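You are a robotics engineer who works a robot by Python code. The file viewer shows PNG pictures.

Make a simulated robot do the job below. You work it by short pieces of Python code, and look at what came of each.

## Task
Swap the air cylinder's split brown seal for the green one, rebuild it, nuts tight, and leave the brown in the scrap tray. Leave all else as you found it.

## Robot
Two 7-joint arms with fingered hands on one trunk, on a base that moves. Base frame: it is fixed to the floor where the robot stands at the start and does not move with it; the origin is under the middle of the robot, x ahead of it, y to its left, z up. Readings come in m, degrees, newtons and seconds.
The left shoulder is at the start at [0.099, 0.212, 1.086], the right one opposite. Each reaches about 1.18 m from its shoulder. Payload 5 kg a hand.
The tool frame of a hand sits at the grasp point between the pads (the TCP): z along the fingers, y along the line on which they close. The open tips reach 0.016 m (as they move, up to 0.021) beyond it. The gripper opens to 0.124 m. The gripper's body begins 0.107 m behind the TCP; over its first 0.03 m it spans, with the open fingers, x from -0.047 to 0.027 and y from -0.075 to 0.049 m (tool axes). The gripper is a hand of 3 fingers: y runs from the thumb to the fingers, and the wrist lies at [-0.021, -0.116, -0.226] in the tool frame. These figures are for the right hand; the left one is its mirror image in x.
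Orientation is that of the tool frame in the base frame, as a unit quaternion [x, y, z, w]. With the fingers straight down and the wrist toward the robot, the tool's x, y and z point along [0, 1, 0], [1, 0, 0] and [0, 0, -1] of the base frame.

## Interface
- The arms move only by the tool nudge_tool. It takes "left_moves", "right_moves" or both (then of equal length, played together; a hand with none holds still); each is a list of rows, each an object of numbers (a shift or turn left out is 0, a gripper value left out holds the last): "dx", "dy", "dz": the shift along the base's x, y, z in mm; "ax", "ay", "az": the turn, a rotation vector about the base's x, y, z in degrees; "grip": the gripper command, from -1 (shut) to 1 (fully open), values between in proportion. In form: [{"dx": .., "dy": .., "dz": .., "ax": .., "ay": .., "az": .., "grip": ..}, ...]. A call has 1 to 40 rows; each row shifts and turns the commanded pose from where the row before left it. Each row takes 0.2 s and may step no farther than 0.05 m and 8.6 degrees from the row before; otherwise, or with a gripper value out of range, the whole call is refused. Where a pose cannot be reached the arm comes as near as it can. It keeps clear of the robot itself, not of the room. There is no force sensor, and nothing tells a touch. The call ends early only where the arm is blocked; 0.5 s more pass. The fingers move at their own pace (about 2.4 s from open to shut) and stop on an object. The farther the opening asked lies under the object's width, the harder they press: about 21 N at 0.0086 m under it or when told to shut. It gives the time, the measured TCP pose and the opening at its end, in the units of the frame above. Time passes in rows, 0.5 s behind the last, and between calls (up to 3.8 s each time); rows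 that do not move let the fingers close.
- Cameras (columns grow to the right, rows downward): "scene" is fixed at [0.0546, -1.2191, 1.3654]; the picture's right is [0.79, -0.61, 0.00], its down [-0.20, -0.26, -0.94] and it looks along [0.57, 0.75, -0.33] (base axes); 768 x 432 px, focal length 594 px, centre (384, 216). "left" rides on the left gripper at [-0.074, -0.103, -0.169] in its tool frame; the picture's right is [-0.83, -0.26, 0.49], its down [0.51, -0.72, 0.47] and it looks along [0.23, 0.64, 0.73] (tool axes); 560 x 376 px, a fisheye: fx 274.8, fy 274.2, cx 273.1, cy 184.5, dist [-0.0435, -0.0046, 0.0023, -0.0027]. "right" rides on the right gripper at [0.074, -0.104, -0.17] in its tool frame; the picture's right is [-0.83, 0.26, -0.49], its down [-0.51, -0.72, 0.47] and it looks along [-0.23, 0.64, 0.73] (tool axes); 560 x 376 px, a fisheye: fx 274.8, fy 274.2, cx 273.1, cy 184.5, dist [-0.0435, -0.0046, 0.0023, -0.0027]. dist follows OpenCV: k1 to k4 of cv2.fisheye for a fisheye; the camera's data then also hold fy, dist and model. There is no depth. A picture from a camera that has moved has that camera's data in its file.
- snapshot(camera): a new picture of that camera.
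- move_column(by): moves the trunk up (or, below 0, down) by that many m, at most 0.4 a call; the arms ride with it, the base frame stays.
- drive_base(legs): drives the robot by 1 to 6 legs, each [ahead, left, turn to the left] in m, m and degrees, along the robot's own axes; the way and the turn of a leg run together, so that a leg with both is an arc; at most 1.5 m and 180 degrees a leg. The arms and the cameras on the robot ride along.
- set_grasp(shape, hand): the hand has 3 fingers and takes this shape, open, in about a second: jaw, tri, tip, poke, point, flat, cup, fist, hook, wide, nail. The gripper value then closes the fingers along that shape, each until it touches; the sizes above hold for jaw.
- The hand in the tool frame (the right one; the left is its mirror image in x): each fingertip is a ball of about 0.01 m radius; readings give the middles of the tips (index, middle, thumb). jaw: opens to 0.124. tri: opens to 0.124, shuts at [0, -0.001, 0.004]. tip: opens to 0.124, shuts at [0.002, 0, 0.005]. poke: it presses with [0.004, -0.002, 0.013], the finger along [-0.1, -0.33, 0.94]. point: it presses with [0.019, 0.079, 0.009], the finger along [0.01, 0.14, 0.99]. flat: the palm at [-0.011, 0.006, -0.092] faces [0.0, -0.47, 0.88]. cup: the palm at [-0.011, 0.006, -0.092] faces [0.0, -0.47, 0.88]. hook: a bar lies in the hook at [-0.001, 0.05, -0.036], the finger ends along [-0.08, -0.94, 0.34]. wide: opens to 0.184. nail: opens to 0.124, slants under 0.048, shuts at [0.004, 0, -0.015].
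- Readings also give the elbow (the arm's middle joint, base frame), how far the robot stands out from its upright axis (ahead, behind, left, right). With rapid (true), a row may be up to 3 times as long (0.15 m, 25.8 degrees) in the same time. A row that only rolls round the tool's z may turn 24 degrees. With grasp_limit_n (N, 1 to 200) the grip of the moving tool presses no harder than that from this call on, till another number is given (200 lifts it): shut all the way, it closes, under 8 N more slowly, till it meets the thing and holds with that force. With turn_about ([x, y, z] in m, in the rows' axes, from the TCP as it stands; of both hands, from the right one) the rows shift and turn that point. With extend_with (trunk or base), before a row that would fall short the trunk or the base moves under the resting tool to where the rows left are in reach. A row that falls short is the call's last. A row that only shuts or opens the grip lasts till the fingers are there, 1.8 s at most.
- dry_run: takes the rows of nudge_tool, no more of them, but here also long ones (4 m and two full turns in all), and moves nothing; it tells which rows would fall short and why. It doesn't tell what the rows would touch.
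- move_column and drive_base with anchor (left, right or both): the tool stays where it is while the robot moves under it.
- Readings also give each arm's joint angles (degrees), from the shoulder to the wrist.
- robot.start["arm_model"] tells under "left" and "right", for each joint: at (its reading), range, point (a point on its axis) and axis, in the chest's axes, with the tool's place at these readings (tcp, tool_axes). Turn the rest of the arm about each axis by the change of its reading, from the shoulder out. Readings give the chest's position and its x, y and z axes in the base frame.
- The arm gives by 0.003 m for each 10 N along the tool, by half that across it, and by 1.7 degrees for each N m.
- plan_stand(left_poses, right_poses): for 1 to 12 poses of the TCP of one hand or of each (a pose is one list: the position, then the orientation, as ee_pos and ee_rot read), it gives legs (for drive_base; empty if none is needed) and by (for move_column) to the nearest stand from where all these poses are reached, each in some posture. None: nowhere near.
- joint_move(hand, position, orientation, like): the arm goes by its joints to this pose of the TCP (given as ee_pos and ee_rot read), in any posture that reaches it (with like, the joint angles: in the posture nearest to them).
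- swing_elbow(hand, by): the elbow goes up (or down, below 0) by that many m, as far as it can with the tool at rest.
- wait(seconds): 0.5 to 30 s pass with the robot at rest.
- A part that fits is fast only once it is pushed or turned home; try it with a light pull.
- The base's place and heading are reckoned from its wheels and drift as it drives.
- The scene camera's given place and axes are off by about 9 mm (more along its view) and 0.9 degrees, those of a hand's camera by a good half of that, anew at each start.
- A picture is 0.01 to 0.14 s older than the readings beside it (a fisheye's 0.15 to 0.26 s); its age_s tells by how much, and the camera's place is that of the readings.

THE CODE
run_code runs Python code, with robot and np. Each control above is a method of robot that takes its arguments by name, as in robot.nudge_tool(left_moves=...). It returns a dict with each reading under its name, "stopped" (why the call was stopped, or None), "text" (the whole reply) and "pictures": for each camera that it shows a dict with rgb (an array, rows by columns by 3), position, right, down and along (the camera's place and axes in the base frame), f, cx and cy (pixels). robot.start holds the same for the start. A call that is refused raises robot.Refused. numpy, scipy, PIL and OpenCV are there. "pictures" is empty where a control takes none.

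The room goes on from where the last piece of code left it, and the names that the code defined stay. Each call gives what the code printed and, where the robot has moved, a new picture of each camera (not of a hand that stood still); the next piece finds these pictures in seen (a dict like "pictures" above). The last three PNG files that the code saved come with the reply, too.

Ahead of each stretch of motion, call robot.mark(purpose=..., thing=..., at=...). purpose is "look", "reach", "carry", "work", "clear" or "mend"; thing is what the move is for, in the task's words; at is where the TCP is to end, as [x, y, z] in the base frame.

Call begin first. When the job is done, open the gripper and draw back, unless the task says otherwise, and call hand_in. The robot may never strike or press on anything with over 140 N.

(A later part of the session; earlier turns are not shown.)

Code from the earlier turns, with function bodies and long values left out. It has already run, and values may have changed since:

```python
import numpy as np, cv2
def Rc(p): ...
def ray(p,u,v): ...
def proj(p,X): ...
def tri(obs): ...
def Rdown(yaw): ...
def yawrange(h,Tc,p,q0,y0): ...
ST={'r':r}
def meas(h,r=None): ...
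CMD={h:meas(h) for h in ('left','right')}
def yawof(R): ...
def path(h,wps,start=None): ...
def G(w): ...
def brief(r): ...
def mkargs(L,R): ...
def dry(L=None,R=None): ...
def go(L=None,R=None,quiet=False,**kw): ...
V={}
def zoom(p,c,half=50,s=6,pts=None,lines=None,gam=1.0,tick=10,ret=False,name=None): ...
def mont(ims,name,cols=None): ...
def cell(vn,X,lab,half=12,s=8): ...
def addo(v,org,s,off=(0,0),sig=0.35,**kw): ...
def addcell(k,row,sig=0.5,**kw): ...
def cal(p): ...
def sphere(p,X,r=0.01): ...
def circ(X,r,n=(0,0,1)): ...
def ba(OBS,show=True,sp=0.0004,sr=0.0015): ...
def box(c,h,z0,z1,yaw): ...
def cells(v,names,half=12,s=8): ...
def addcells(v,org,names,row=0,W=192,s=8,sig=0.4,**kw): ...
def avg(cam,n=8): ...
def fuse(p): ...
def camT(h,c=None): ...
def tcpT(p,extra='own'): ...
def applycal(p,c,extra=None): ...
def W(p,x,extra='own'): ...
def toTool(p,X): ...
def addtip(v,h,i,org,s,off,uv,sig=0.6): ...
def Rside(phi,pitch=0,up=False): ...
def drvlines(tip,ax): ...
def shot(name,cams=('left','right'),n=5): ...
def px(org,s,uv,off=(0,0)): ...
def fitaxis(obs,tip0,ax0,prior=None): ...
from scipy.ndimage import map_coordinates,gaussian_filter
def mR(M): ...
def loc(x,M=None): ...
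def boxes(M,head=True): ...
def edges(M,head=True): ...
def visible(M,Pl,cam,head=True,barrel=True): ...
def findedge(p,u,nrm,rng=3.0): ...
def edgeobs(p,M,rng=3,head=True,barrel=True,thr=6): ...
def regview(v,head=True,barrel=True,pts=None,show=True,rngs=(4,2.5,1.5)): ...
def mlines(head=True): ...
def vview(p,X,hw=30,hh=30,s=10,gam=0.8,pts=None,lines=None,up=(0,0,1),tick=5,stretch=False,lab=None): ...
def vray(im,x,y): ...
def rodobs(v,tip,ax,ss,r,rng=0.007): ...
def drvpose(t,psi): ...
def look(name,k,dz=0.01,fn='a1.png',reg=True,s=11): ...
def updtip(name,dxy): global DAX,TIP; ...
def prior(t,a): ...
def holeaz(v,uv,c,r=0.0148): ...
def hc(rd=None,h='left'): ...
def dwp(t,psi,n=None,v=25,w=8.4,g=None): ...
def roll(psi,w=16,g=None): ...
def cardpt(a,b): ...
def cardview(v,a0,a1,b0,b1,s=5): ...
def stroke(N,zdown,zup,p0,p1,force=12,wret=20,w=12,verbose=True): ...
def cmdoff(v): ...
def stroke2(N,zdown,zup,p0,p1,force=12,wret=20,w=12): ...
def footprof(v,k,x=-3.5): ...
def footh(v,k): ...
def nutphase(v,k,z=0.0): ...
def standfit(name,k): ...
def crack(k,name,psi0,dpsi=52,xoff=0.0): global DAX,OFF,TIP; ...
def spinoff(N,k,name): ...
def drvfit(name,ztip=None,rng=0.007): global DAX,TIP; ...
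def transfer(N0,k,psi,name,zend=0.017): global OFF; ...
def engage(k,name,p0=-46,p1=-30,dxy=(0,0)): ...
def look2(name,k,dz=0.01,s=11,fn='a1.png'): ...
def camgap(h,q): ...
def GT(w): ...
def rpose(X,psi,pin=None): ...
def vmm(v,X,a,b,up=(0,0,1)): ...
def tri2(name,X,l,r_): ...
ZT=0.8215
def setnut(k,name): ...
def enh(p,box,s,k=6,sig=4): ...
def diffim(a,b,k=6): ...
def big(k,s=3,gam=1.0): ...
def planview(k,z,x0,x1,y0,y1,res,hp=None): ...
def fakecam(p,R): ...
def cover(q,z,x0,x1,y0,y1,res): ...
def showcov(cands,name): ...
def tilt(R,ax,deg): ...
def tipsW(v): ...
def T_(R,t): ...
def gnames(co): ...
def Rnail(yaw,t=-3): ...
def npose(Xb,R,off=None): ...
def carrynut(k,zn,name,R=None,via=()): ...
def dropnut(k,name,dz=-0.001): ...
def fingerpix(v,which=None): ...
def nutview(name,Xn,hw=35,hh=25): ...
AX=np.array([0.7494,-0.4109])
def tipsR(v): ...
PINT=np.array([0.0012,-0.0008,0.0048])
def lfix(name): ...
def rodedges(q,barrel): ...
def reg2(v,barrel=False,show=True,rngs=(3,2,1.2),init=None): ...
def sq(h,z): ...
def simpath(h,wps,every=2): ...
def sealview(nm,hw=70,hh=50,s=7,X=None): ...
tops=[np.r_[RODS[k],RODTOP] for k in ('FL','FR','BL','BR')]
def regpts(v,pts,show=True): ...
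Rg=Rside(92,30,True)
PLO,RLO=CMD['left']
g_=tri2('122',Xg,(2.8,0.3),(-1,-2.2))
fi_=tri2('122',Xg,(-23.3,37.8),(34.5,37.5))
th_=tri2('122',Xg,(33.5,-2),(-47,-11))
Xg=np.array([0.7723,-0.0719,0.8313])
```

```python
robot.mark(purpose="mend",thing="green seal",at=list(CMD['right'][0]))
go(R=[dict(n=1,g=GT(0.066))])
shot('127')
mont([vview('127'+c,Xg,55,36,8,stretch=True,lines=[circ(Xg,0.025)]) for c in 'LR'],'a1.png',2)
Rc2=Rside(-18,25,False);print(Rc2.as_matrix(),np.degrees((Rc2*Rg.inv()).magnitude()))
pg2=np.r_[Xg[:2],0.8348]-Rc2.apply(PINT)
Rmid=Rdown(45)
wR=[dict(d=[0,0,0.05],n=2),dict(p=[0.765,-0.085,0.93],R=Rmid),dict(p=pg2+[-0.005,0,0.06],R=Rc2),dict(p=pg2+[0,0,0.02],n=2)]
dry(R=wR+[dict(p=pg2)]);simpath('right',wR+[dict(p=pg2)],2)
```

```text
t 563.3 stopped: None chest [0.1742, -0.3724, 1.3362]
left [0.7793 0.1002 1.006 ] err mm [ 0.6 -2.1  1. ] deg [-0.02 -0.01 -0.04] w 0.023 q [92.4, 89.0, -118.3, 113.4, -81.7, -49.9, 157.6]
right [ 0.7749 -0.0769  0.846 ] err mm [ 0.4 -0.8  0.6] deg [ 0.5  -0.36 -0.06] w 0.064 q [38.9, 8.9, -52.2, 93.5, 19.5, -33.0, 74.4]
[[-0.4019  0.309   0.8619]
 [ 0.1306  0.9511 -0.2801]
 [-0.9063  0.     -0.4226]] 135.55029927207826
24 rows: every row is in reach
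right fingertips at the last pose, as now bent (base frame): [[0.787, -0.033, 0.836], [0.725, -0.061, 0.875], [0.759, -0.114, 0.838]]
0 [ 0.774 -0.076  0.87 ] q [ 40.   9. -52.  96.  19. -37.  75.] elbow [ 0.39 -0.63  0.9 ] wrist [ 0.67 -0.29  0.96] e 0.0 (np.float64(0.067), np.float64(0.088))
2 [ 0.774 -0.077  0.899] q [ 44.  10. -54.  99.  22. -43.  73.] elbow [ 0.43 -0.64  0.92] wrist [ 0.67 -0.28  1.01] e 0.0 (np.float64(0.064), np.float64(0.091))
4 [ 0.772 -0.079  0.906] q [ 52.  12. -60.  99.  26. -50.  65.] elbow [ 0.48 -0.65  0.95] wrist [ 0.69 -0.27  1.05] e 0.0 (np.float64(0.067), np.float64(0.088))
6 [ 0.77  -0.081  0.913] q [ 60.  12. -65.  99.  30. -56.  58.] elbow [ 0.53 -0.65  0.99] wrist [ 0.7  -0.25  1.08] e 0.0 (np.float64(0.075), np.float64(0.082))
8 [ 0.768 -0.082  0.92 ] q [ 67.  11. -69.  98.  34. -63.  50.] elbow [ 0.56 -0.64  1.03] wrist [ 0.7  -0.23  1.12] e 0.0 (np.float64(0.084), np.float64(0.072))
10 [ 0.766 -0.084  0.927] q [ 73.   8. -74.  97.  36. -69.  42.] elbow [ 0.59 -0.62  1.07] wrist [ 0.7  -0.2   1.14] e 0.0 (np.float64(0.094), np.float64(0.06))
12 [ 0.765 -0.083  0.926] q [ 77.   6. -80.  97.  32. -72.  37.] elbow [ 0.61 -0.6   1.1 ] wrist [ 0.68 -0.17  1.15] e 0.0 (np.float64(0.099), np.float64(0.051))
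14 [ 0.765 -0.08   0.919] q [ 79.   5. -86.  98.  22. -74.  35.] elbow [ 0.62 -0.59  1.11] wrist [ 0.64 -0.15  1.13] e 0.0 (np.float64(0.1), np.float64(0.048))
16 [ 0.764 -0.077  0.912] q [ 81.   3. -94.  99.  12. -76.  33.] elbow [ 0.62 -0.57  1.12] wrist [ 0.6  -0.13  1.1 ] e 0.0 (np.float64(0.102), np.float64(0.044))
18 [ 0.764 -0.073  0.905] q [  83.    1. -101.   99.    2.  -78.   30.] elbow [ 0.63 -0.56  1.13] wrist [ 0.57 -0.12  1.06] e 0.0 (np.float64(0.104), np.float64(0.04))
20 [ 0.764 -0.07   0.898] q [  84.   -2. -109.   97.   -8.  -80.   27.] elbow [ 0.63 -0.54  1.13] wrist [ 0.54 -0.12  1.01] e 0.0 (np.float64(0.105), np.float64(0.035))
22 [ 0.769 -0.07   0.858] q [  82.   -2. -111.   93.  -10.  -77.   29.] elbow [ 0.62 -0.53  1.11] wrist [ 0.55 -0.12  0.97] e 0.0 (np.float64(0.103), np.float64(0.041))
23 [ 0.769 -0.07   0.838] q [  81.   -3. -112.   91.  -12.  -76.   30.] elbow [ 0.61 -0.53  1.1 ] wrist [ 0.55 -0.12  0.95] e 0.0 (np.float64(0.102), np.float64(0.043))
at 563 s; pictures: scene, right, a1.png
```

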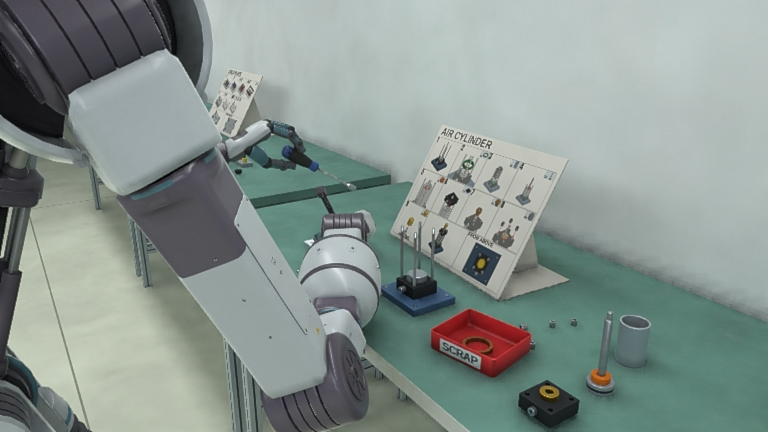

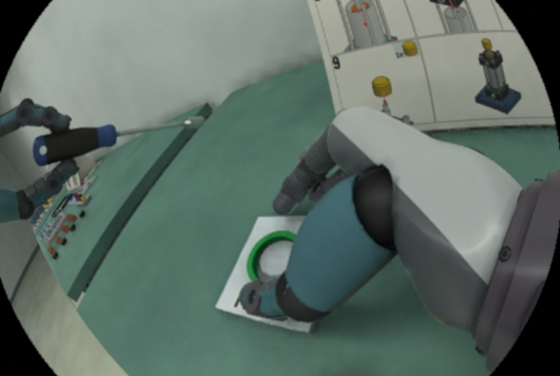

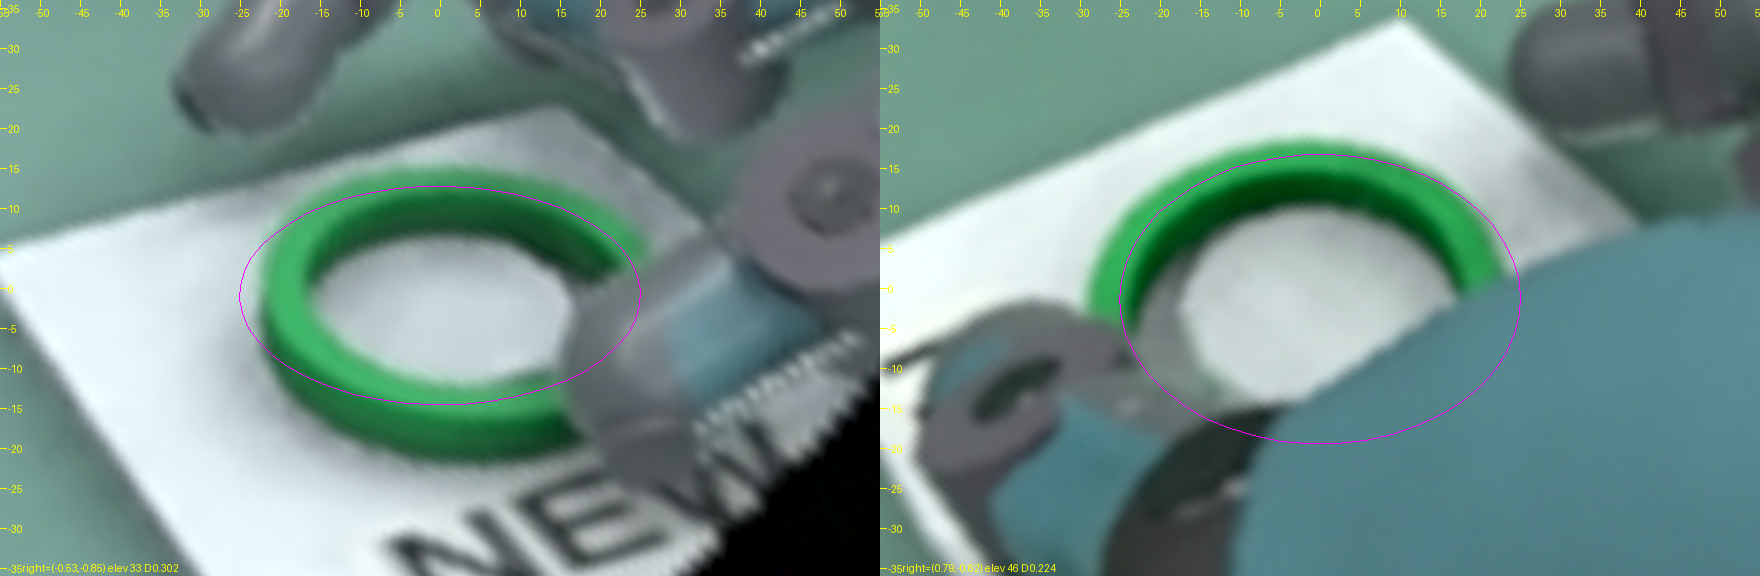

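```python
robot.mark(purpose="mend",thing="green seal",at=list(pg2))
wR[1]['g']=GT(0.068)
go(R=wR+[dict(n=2)]);print(ST['r']['right_elbow'])
shot('128',('left','right','scene'));print(tipsR('128'))
mont([vview('128'+c,Xg,65,45,7,stretch=True,pts=[Xg],lines=[sphere(V['128'+c],x,0.0095) for x in tipsR('128')]+[circ(Xg,0.025)]) for c in 'LR'],'a1.png')
```

```text
t 568.4 stopped: None chest [0.1741, -0.3721, 1.3364]
left [0.7794 0.1005 1.0061] err mm [ 0.7 -1.8  1.1] deg [-0.02 -0.01 -0.04] w 0.0232 q [92.4, 89.0, -118.3, 113.4, -81.7, -49.9, 157.6]
right [ 0.7714 -0.0693  0.8599] err mm [2.5 0.7 2. ] deg [-0.15  0.25 -0.13] w 0.0656 q [79.4, -1.3, -108.2, 93.2, -11.9, -76.7, 25.9]
[0.6093, -0.5397, 1.0985]
[array([ 0.7877, -0.0292,  0.8584]), array([ 0.727 , -0.058 ,  0.8963]), array([ 0.76  , -0.1117,  0.8596])]
at 568 s; pictures: scene, right, a1.png
```

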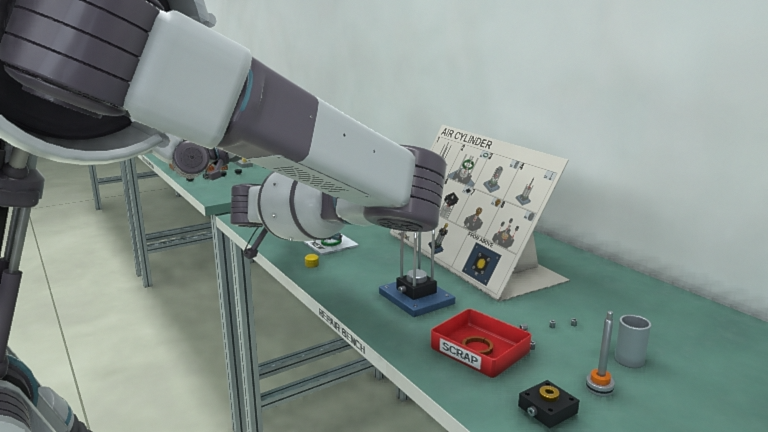

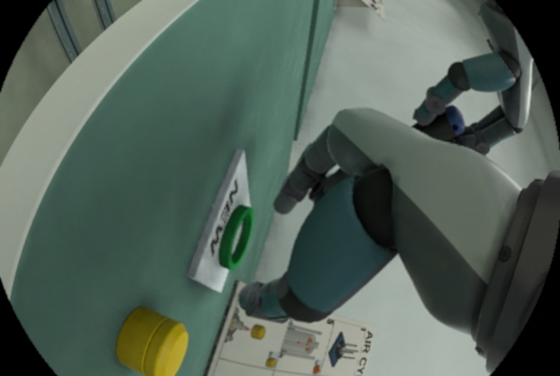

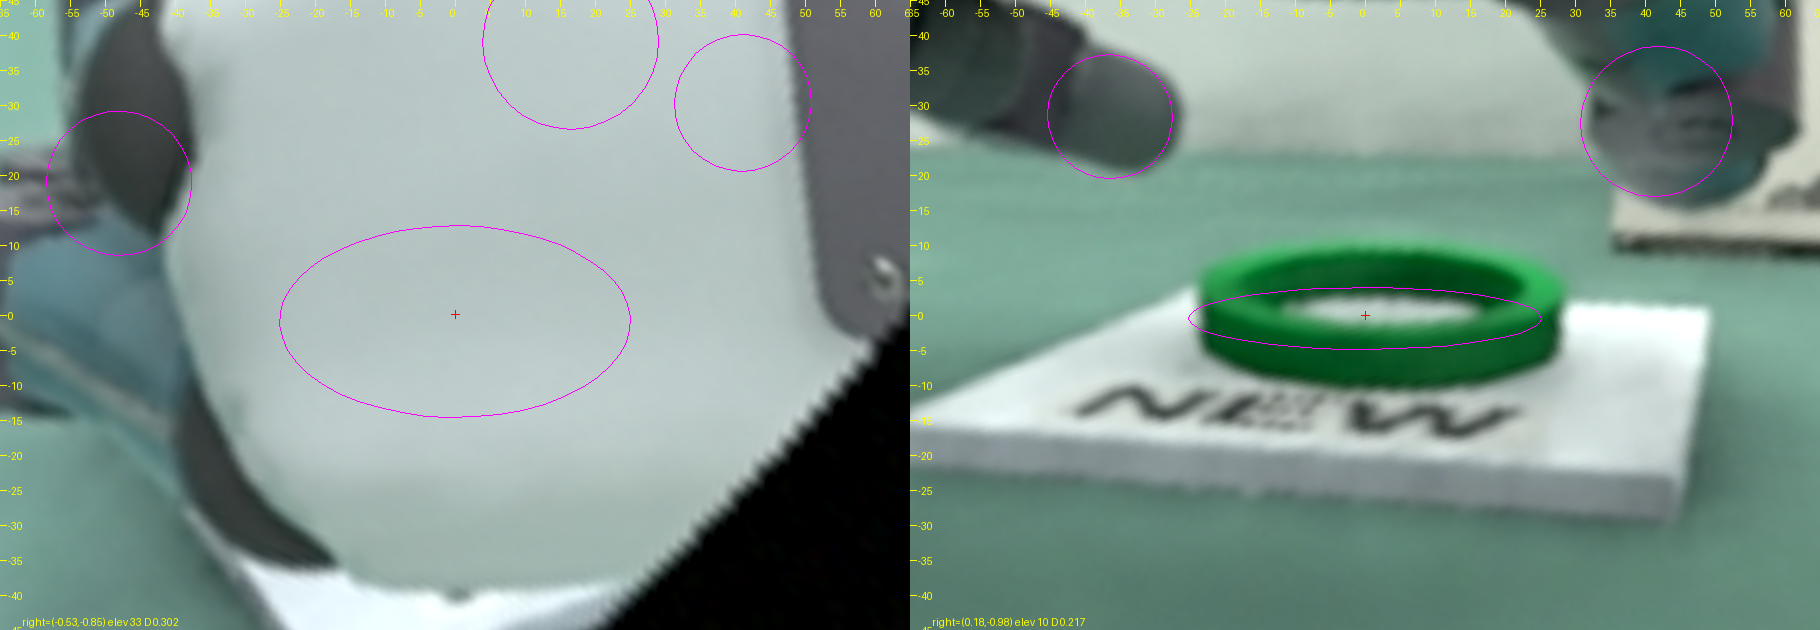

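```python
obs=[vmm('127L',Xg,3.2,0.0),vmm('127R',Xg,-2.8,-0.6),vmm('128R',Xg,2.5,4.2)]
print(tri(obs),tri(obs[:2]))
def ringfit(v,X0,n0=(0,0,1),r=0.0255):
    pass
im=[vview('127L',Xg,40,30,11,stretch=True,gam=2.0),vview('127R',Xg,40,30,11,stretch=True,gam=2.0),vview('128R',Xg,40,30,11,stretch=True),vview('128S',Xg,40,30,11,stretch=True)]
mont(im,'a1.png',2)
```

```text
(array([ 0.7677, -0.0738,  0.835 ]), [array([ 0.4, -1.8]), array([ 0.2, -0.2]), array([-1.1, -2.2])]) (array([ 0.768 , -0.0728,  0.8336]), [array([-0.2, -0.1]), array([0.1, 0.3])])
at 568 s; pictures: a1.png
```

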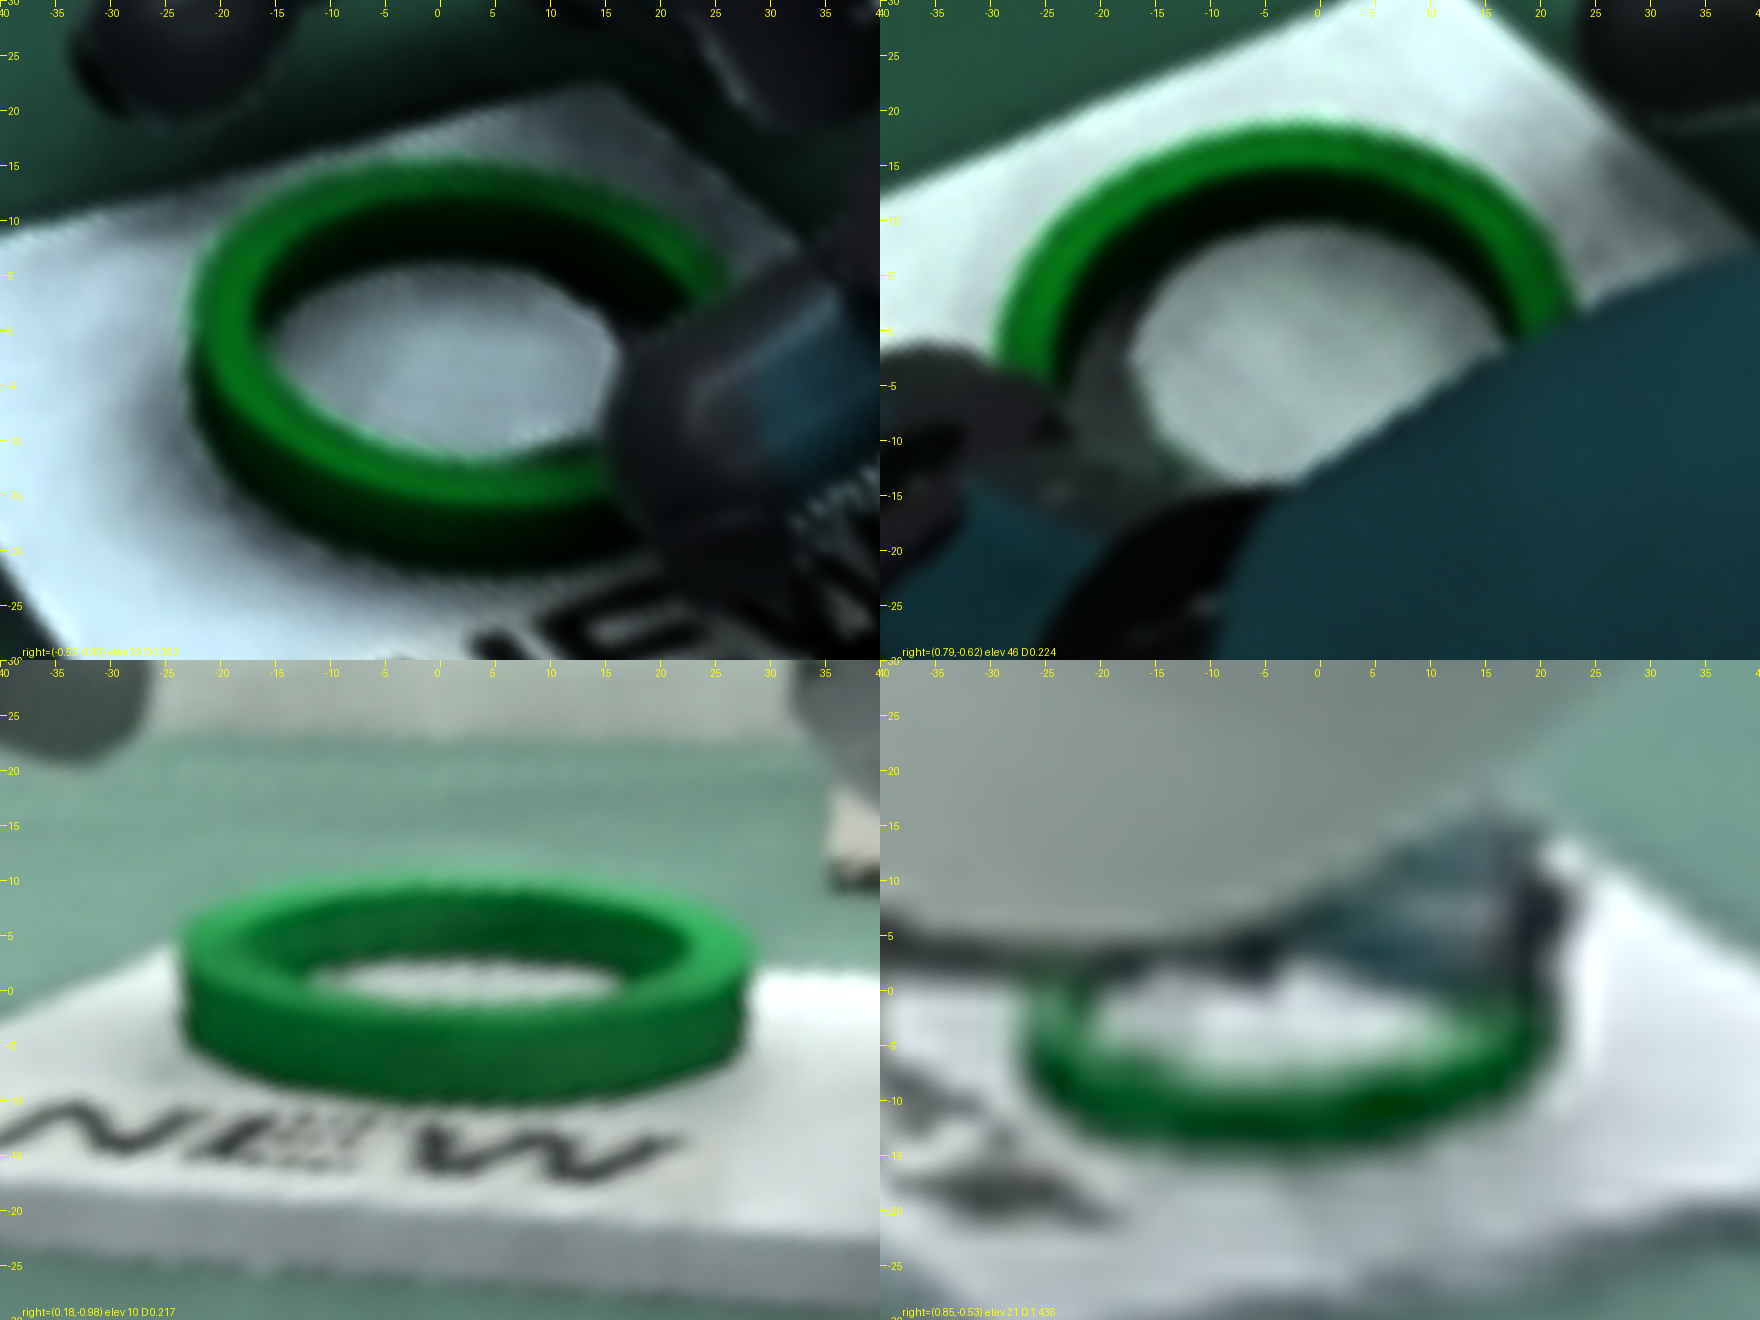

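```python
go(R=[dict(d=[-0.0057,-0.0032,-0.008],n=2),dict(d=[0,0,-0.009],n=2,g=GT(0.062)),dict(n=1)])
shot('129',('right',));print(tipsR('129'))
Xg2=np.array([0.7684,-0.0752,0.8365])
mont([vview('129R',Xg2,70,30,12,stretch=True,pts=[Xg2],lines=[sphere(V['129R'],x,0.0095) for x in tipsR('129')])],'a1.png')
```

```text
t 569.8 stopped: None chest [0.174, -0.3725, 1.3364]
left [0.7792 0.1002 1.006 ] err mm [ 0.5 -2.1  1. ] deg [-0.02 -0.01 -0.04] w 0.0232 q [92.4, 89.0, -118.3, 113.4, -81.7, -50.0, 157.6]
right [ 0.7647 -0.0738  0.8422] err mm [ 1.5 -0.6  1.3] deg [-0.11  0.24  0.03] w 0.0614 q [78.0, -1.2, -108.9, 92.4, -13.4, -76.4, 26.6]
[array([ 0.7803, -0.0361,  0.8404]), array([ 0.7206, -0.0625,  0.878 ]), array([ 0.7543, -0.1145,  0.8411])]
at 570 s; pictures: scene, right, a1.png
```

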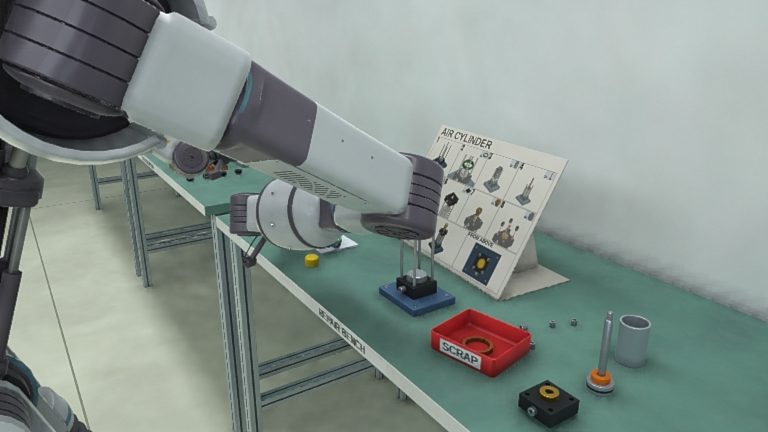

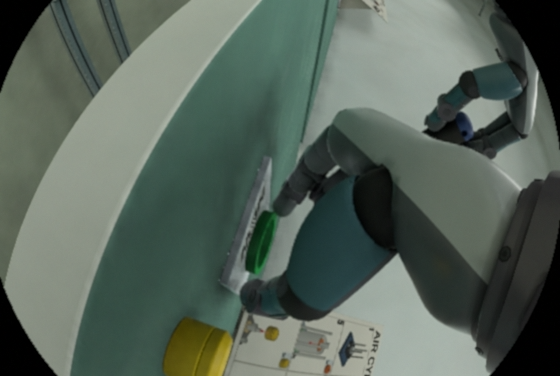

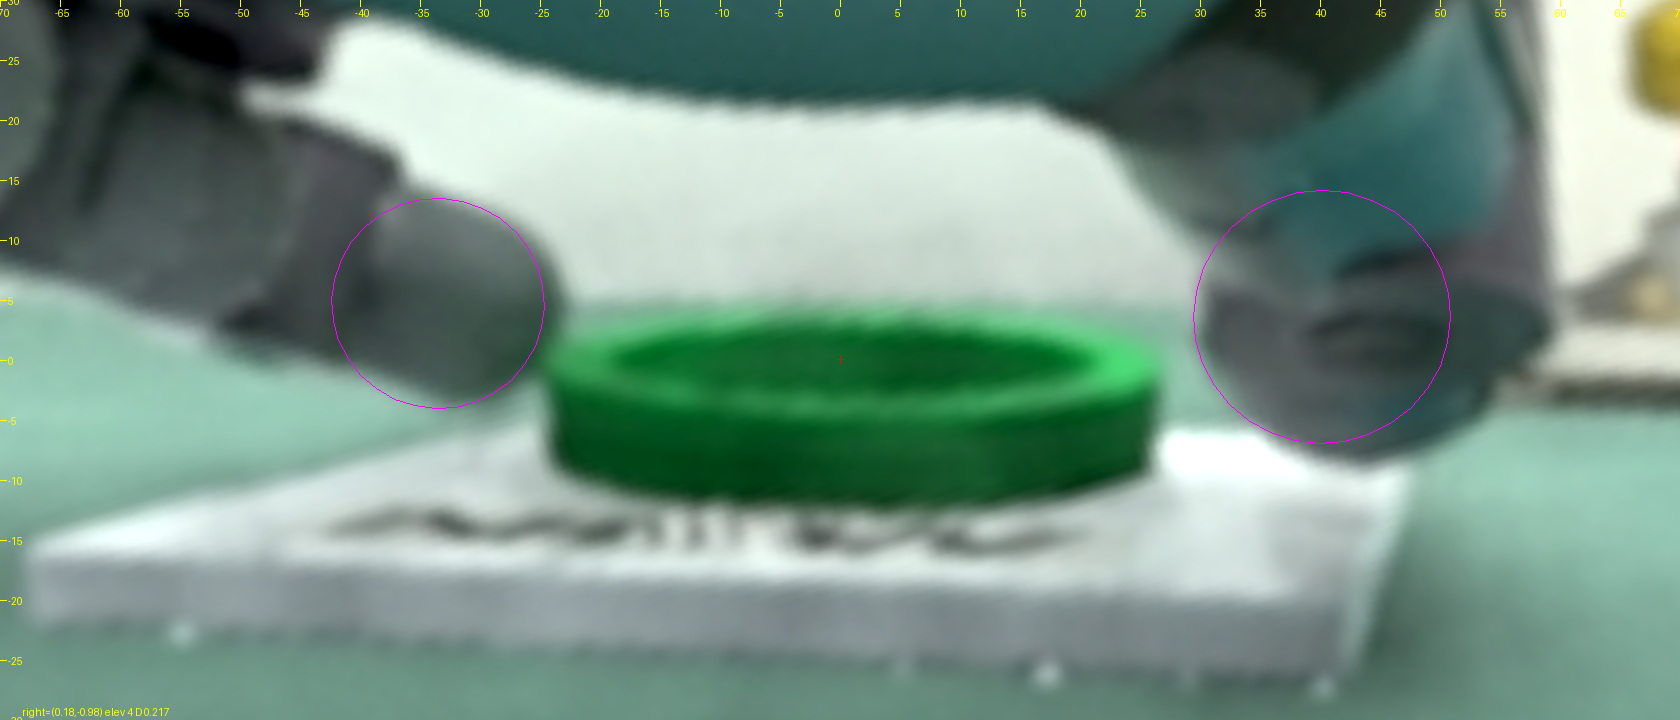

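```python
go(R=[dict(d=[0,0,-0.0026],n=1),dict(n=1)])
shot('130',('right',))
go(R=[dict(n=1,g=-1)],grasp_limit_n=8);print(ST['r']['right_fingertips'])
GREENGRIP=CMD['right'];shot('131',('right',))
ims=[vview(n_+'R',Xg2,70,22,10,stretch=True,lab=n_) for n_ in('130','131')]
if 0.043<ST['r']['right_grip_width']<0.051:
    robot.mark(purpose="carry",thing="green seal",at=list(CMD['right'][0]+[0,0,0.012]))
    go(R=[dict(d=[0,0,0.012],n=3),dict(n=1)])
    shot('132',('right',));print(tipsR('132'))
    ims+=[vview('132R',Xg2+[0,0,0.006],70,22,10,stretch=True)]
mont(ims,'a1.png',1)
```

```text
t 570.4 stopped: None chest [0.1741, -0.3725, 1.3363]
left [0.7793 0.1013 1.0049] err mm [ 0.6 -1.  -0.1] deg [-0.02 -0.01 -0.04] w 0.0232 q [92.4, 89.0, -118.3, 113.4, -81.7, -49.9, 157.6]
right [ 0.7649 -0.0733  0.8378] err mm [ 1.7 -0.1 -0.5] deg [-0.15  0.25 -0.13] w 0.0614 q [77.8, -1.1, -109.0, 92.0, -13.7, -76.1, 26.8]
t 571.9 stopped: None chest [0.174, -0.3725, 1.3364]
left [0.7792 0.1014 1.0051] err mm [ 0.5 -0.9  0.1] deg [-0.02 -0.01 -0.04] w 0.0236 q [92.4, 89.0, -118.3, 113.4, -81.7, -50.0, 157.6]
right [ 0.7647 -0.073   0.8382] err mm [ 1.5  0.2 -0.1] deg [-0.09  0.4   0.04] w 0.0459 q [77.8, -1.1, -109.0, 92.1, -13.7, -76.1, 26.8]
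[[0.0012, 0.0321, 0.0048], [-0.0139, -0.0052, -0.0643], [-0.0001, -0.0326, 0.0032]]
t 573.0 stopped: None chest [0.174, -0.3724, 1.3365]
left [0.7792 0.1014 1.0049] err mm [ 0.5 -0.9 -0.1] deg [-0.02 -0.01 -0.04] w 0.0232 q [92.4, 89.0, -118.3, 113.4, -81.7, -50.0, 157.6]
right [ 0.7639 -0.0745  0.8498] err mm [ 0.7 -1.3 -0.5] deg [0.01 0.39 0.1 ] w 0.0454 q [78.8, -1.0, -108.8, 93.4, -12.7, -76.8, 26.5]
[array([ 0.7775, -0.0449,  0.847 ]), array([ 0.7075, -0.0588,  0.8919]), array([ 0.7567, -0.1062,  0.849 ])]
at 573 s; pictures: scene, right, a1.png
```

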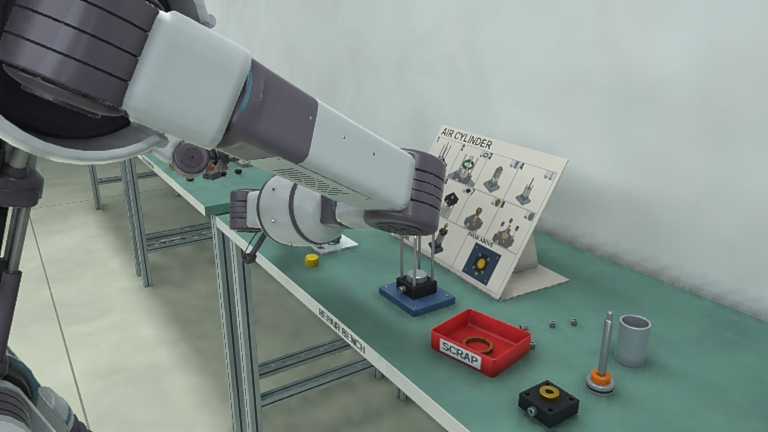

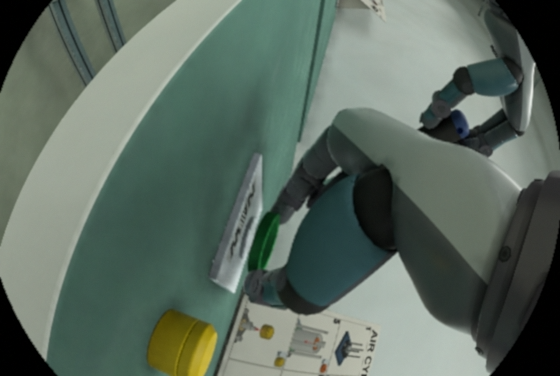

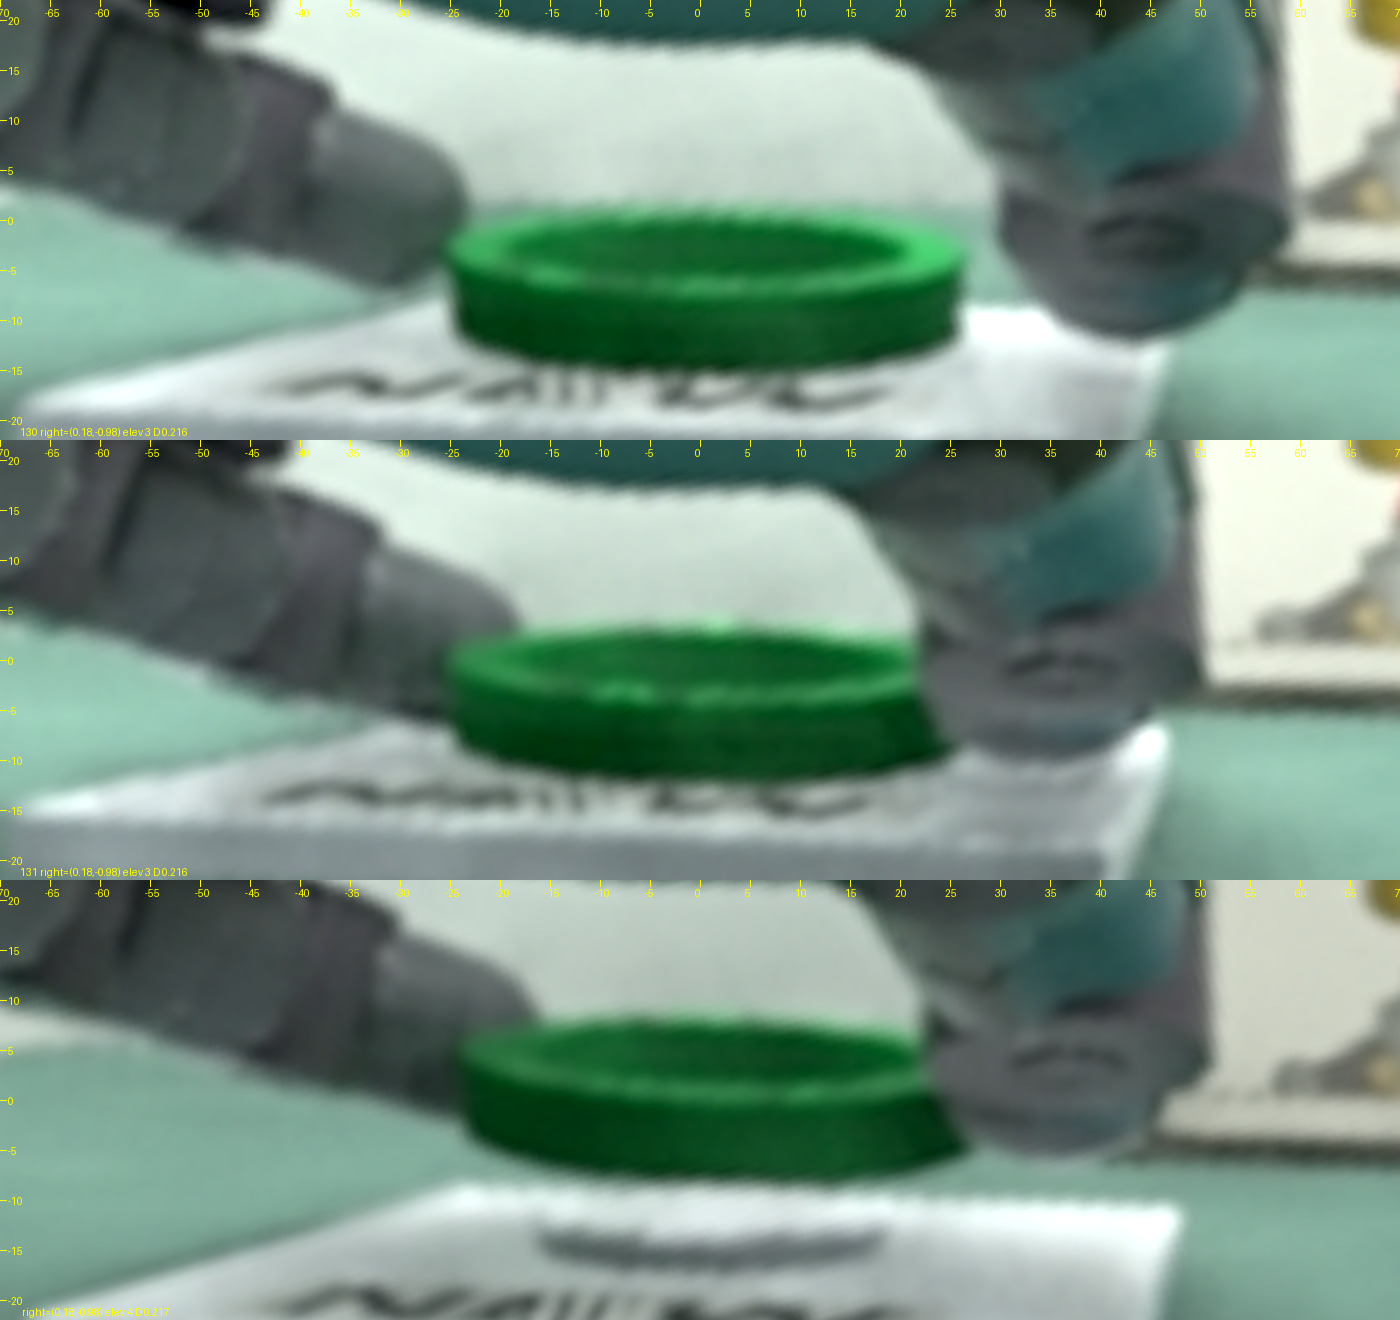

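```python
RINGT=toTool(V['131R'],np.array([0.7682,-0.0756,0.8365]));print(RINGT)   # ring top centre in the tool
Rc3=Rside(-4.1,27,False)
pr=np.r_[AX,0.990]-Rc3.apply(RINGT)-np.array([0.0015,0.001,0])
robot.mark(purpose="carry",thing="green seal",at=list(np.r_[pr[:2],0.868]))
wR=[dict(d=[-0.002,-0.01,0.06],n=3),dict(p=[0.755,-0.17,0.995],n=5),dict(p=pr+[0,0.03,0.008],R=Rc3,n=8),dict(p=pr,n=3),dict(n=2)]
wL=[dict(n=7),dict(p=PLO,n=12),dict(n=2)]
dry(L=wL,R=wR)
go(L=wL,R=wR)
shot('133');reg2('133L',False);reg2('133R',False,init=np.zeros(6),rngs=(4,3,2,1.2))
Xr=np.r_[AX,0.98];print(W(V['133R'],RINGT))
mont([vview('133'+c,Xr,55,40,8,stretch=True,pts=tops,lines=[circ(np.r_[AX,0.99],0.0255)]) for c in 'LR'],'a1.png')
```

```text
[ 0.0005 -0.0015  0.0049]
21 rows: every row is in reach
left fingertips at the last pose, as now bent (base frame): [[0.765, -0.25, 1.041], [0.768, -0.227, 1.039], [0.743, -0.236, 1.003]]
right fingertips at the last pose, as now bent (base frame): [[0.751, -0.38, 0.99], [0.688, -0.411, 1.037], [0.746, -0.445, 0.991]]
t 577.6 stopped: None chest [0.1745, -0.373, 1.336]
left [ 0.7545 -0.2409  1.0265] err mm [ 1.8 -3.2  1.5] deg [ 0.09 -0.05 -0.06] w 0.024 q [90.7, 56.9, -120.0, 133.6, -50.7, -81.4, 114.5]
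right [ 0.747  -0.4124  0.9927] err mm [ 3.1 -2.3  0. ] deg [0.14 0.26 0.15] w 0.0105 q [94.3, 50.9, -110.3, 134.8, -12.2, -50.3, 19.1]
133L n 113 rods 70 med 0.18 E [ 0.9 -0.2 -1.2] [ 0.03 -0.01  0.05]
133R n 113 rods 67 med 0.21 E [ 0.8  4.1 -1.3] [-0.01  0.03 -0.02]
[ 0.751  -0.4101  0.9895]
at 578 s; pictures: scene, right, left, a1.png
```

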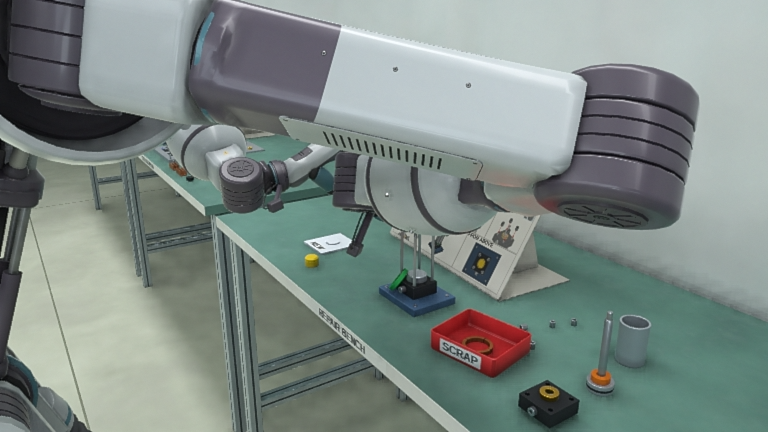

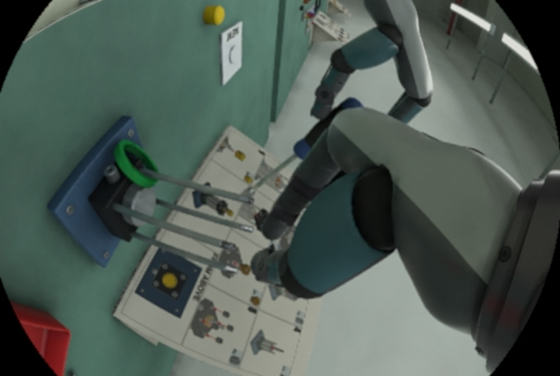

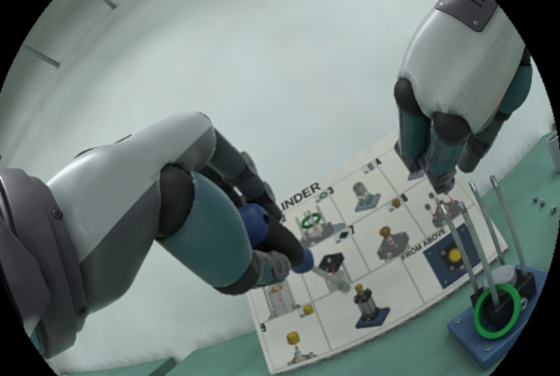

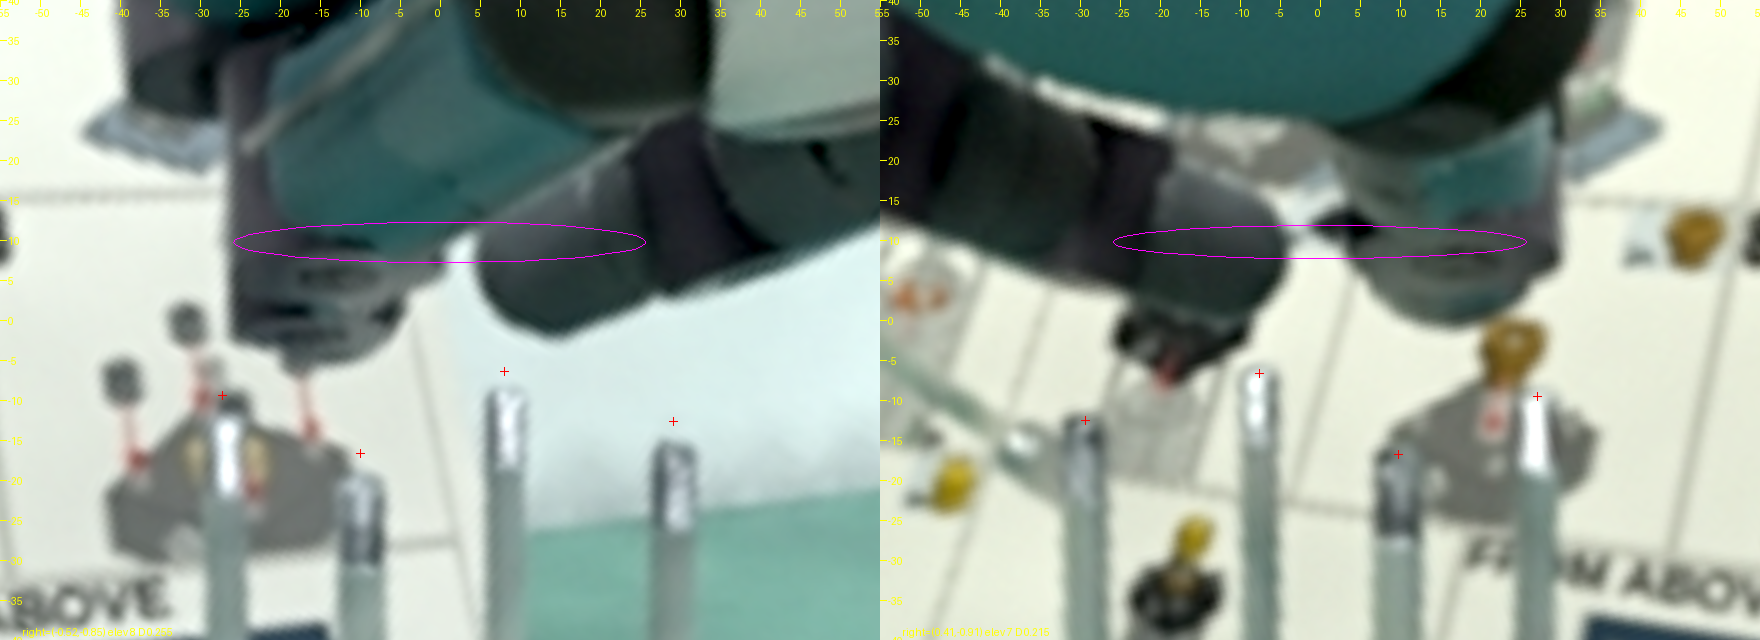

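```python
shot('134',('left','right','scene'));reg2('134L',False);reg2('134R',False,init=V['133R']['extra'])
def greenness(v):
    a=V[v]['rgb'].astype(float)+4
    return np.clip((np.log(a[...,1])-0.5*np.log(a[...,0])-0.5*np.log(a[...,2])-0.38)/0.35,0,1)
def ringpts(c,n,R=0.02275,m=60,h=0):
    n=np.array(n,float);n/=np.linalg.norm(n);a=np.cross(n,[0,1,0.01]);a/=np.linalg.norm(a);b=np.cross(n,a);t=np.linspace(0,2*np.pi,m)
    return np.array(c)+h*n+R*(np.outer(np.cos(t),a)+np.outer(np.sin(t),b))
from scipy.optimize import minimize
def fitring(vs,c0,n0):
    Gs={v:gaussian_filter(greenness(v),1.5) for v in vs}
    def nn(x): return np.array([np.sin(x[3])*np.cos(x[4]),np.sin(x[3])*np.sin(x[4]),np.cos(x[3])])
    def f(x):
        P=ringpts(x[:3]/1000*10,nn(x));s=0
        for v in vs:
            u=proj(cal(V[v]),P);s+=map_coordinates(Gs[v],[u[:,1]-.5,u[:,0]-.5],order=1).mean()*(0.4 if v[-1]=='S' else 1)
        return -s
    n0=np.array(n0)/np.linalg.norm(n0);x0=np.r_[np.array(c0)*100,np.arccos(n0[2]),np.arctan2(n0[1],n0[0])];best=None
    rs=np.random.RandomState(0)
    for i in range(12):
        r=minimize(f,x0+rs.randn(5)*[0.4,0.4,0.4,0.15,0.25],method='Powell')
        if best is None or r.fun<best.fun: best=r
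    x=best.x;print('c',x[:3]/100,'tilt',np.degrees(x[3]),'az',np.degrees(x[4]),best.fun);return x[:3]/100,nn(x)
rc,rn=fitring(['134L','134R','134S'],[0.718,-0.378,0.858],[-0.55,0.55,0.6])
ln=[ringpts(rc,rn,R,h=h) for R,h in((0.0255,0.0035),(0.02,0.0035),(0.0255,-0.0035))]
mont([vview('134'+c,rc,42,42,7,stretch=True,lines=ln) for c in 'LRS']+[vview('134'+c,rc,42,42,7,stretch=True) for c in 'LRS'],'a1.png',3)
```

```text
134L n 113 rods 70 med 0.18 E [ 0.9 -0.2 -1.3] [ 0.02 -0.01  0.05]
134R n 111 rods 67 med 0.2 E [ 1.   4.2 -1.4] [ 0.01  0.04 -0.04]
c [ 0.7266 -0.3839  0.8548] tilt 51.46508481698964 az 126.07109400374328 -2.142471767366027
at 578 s; pictures: a1.png
```

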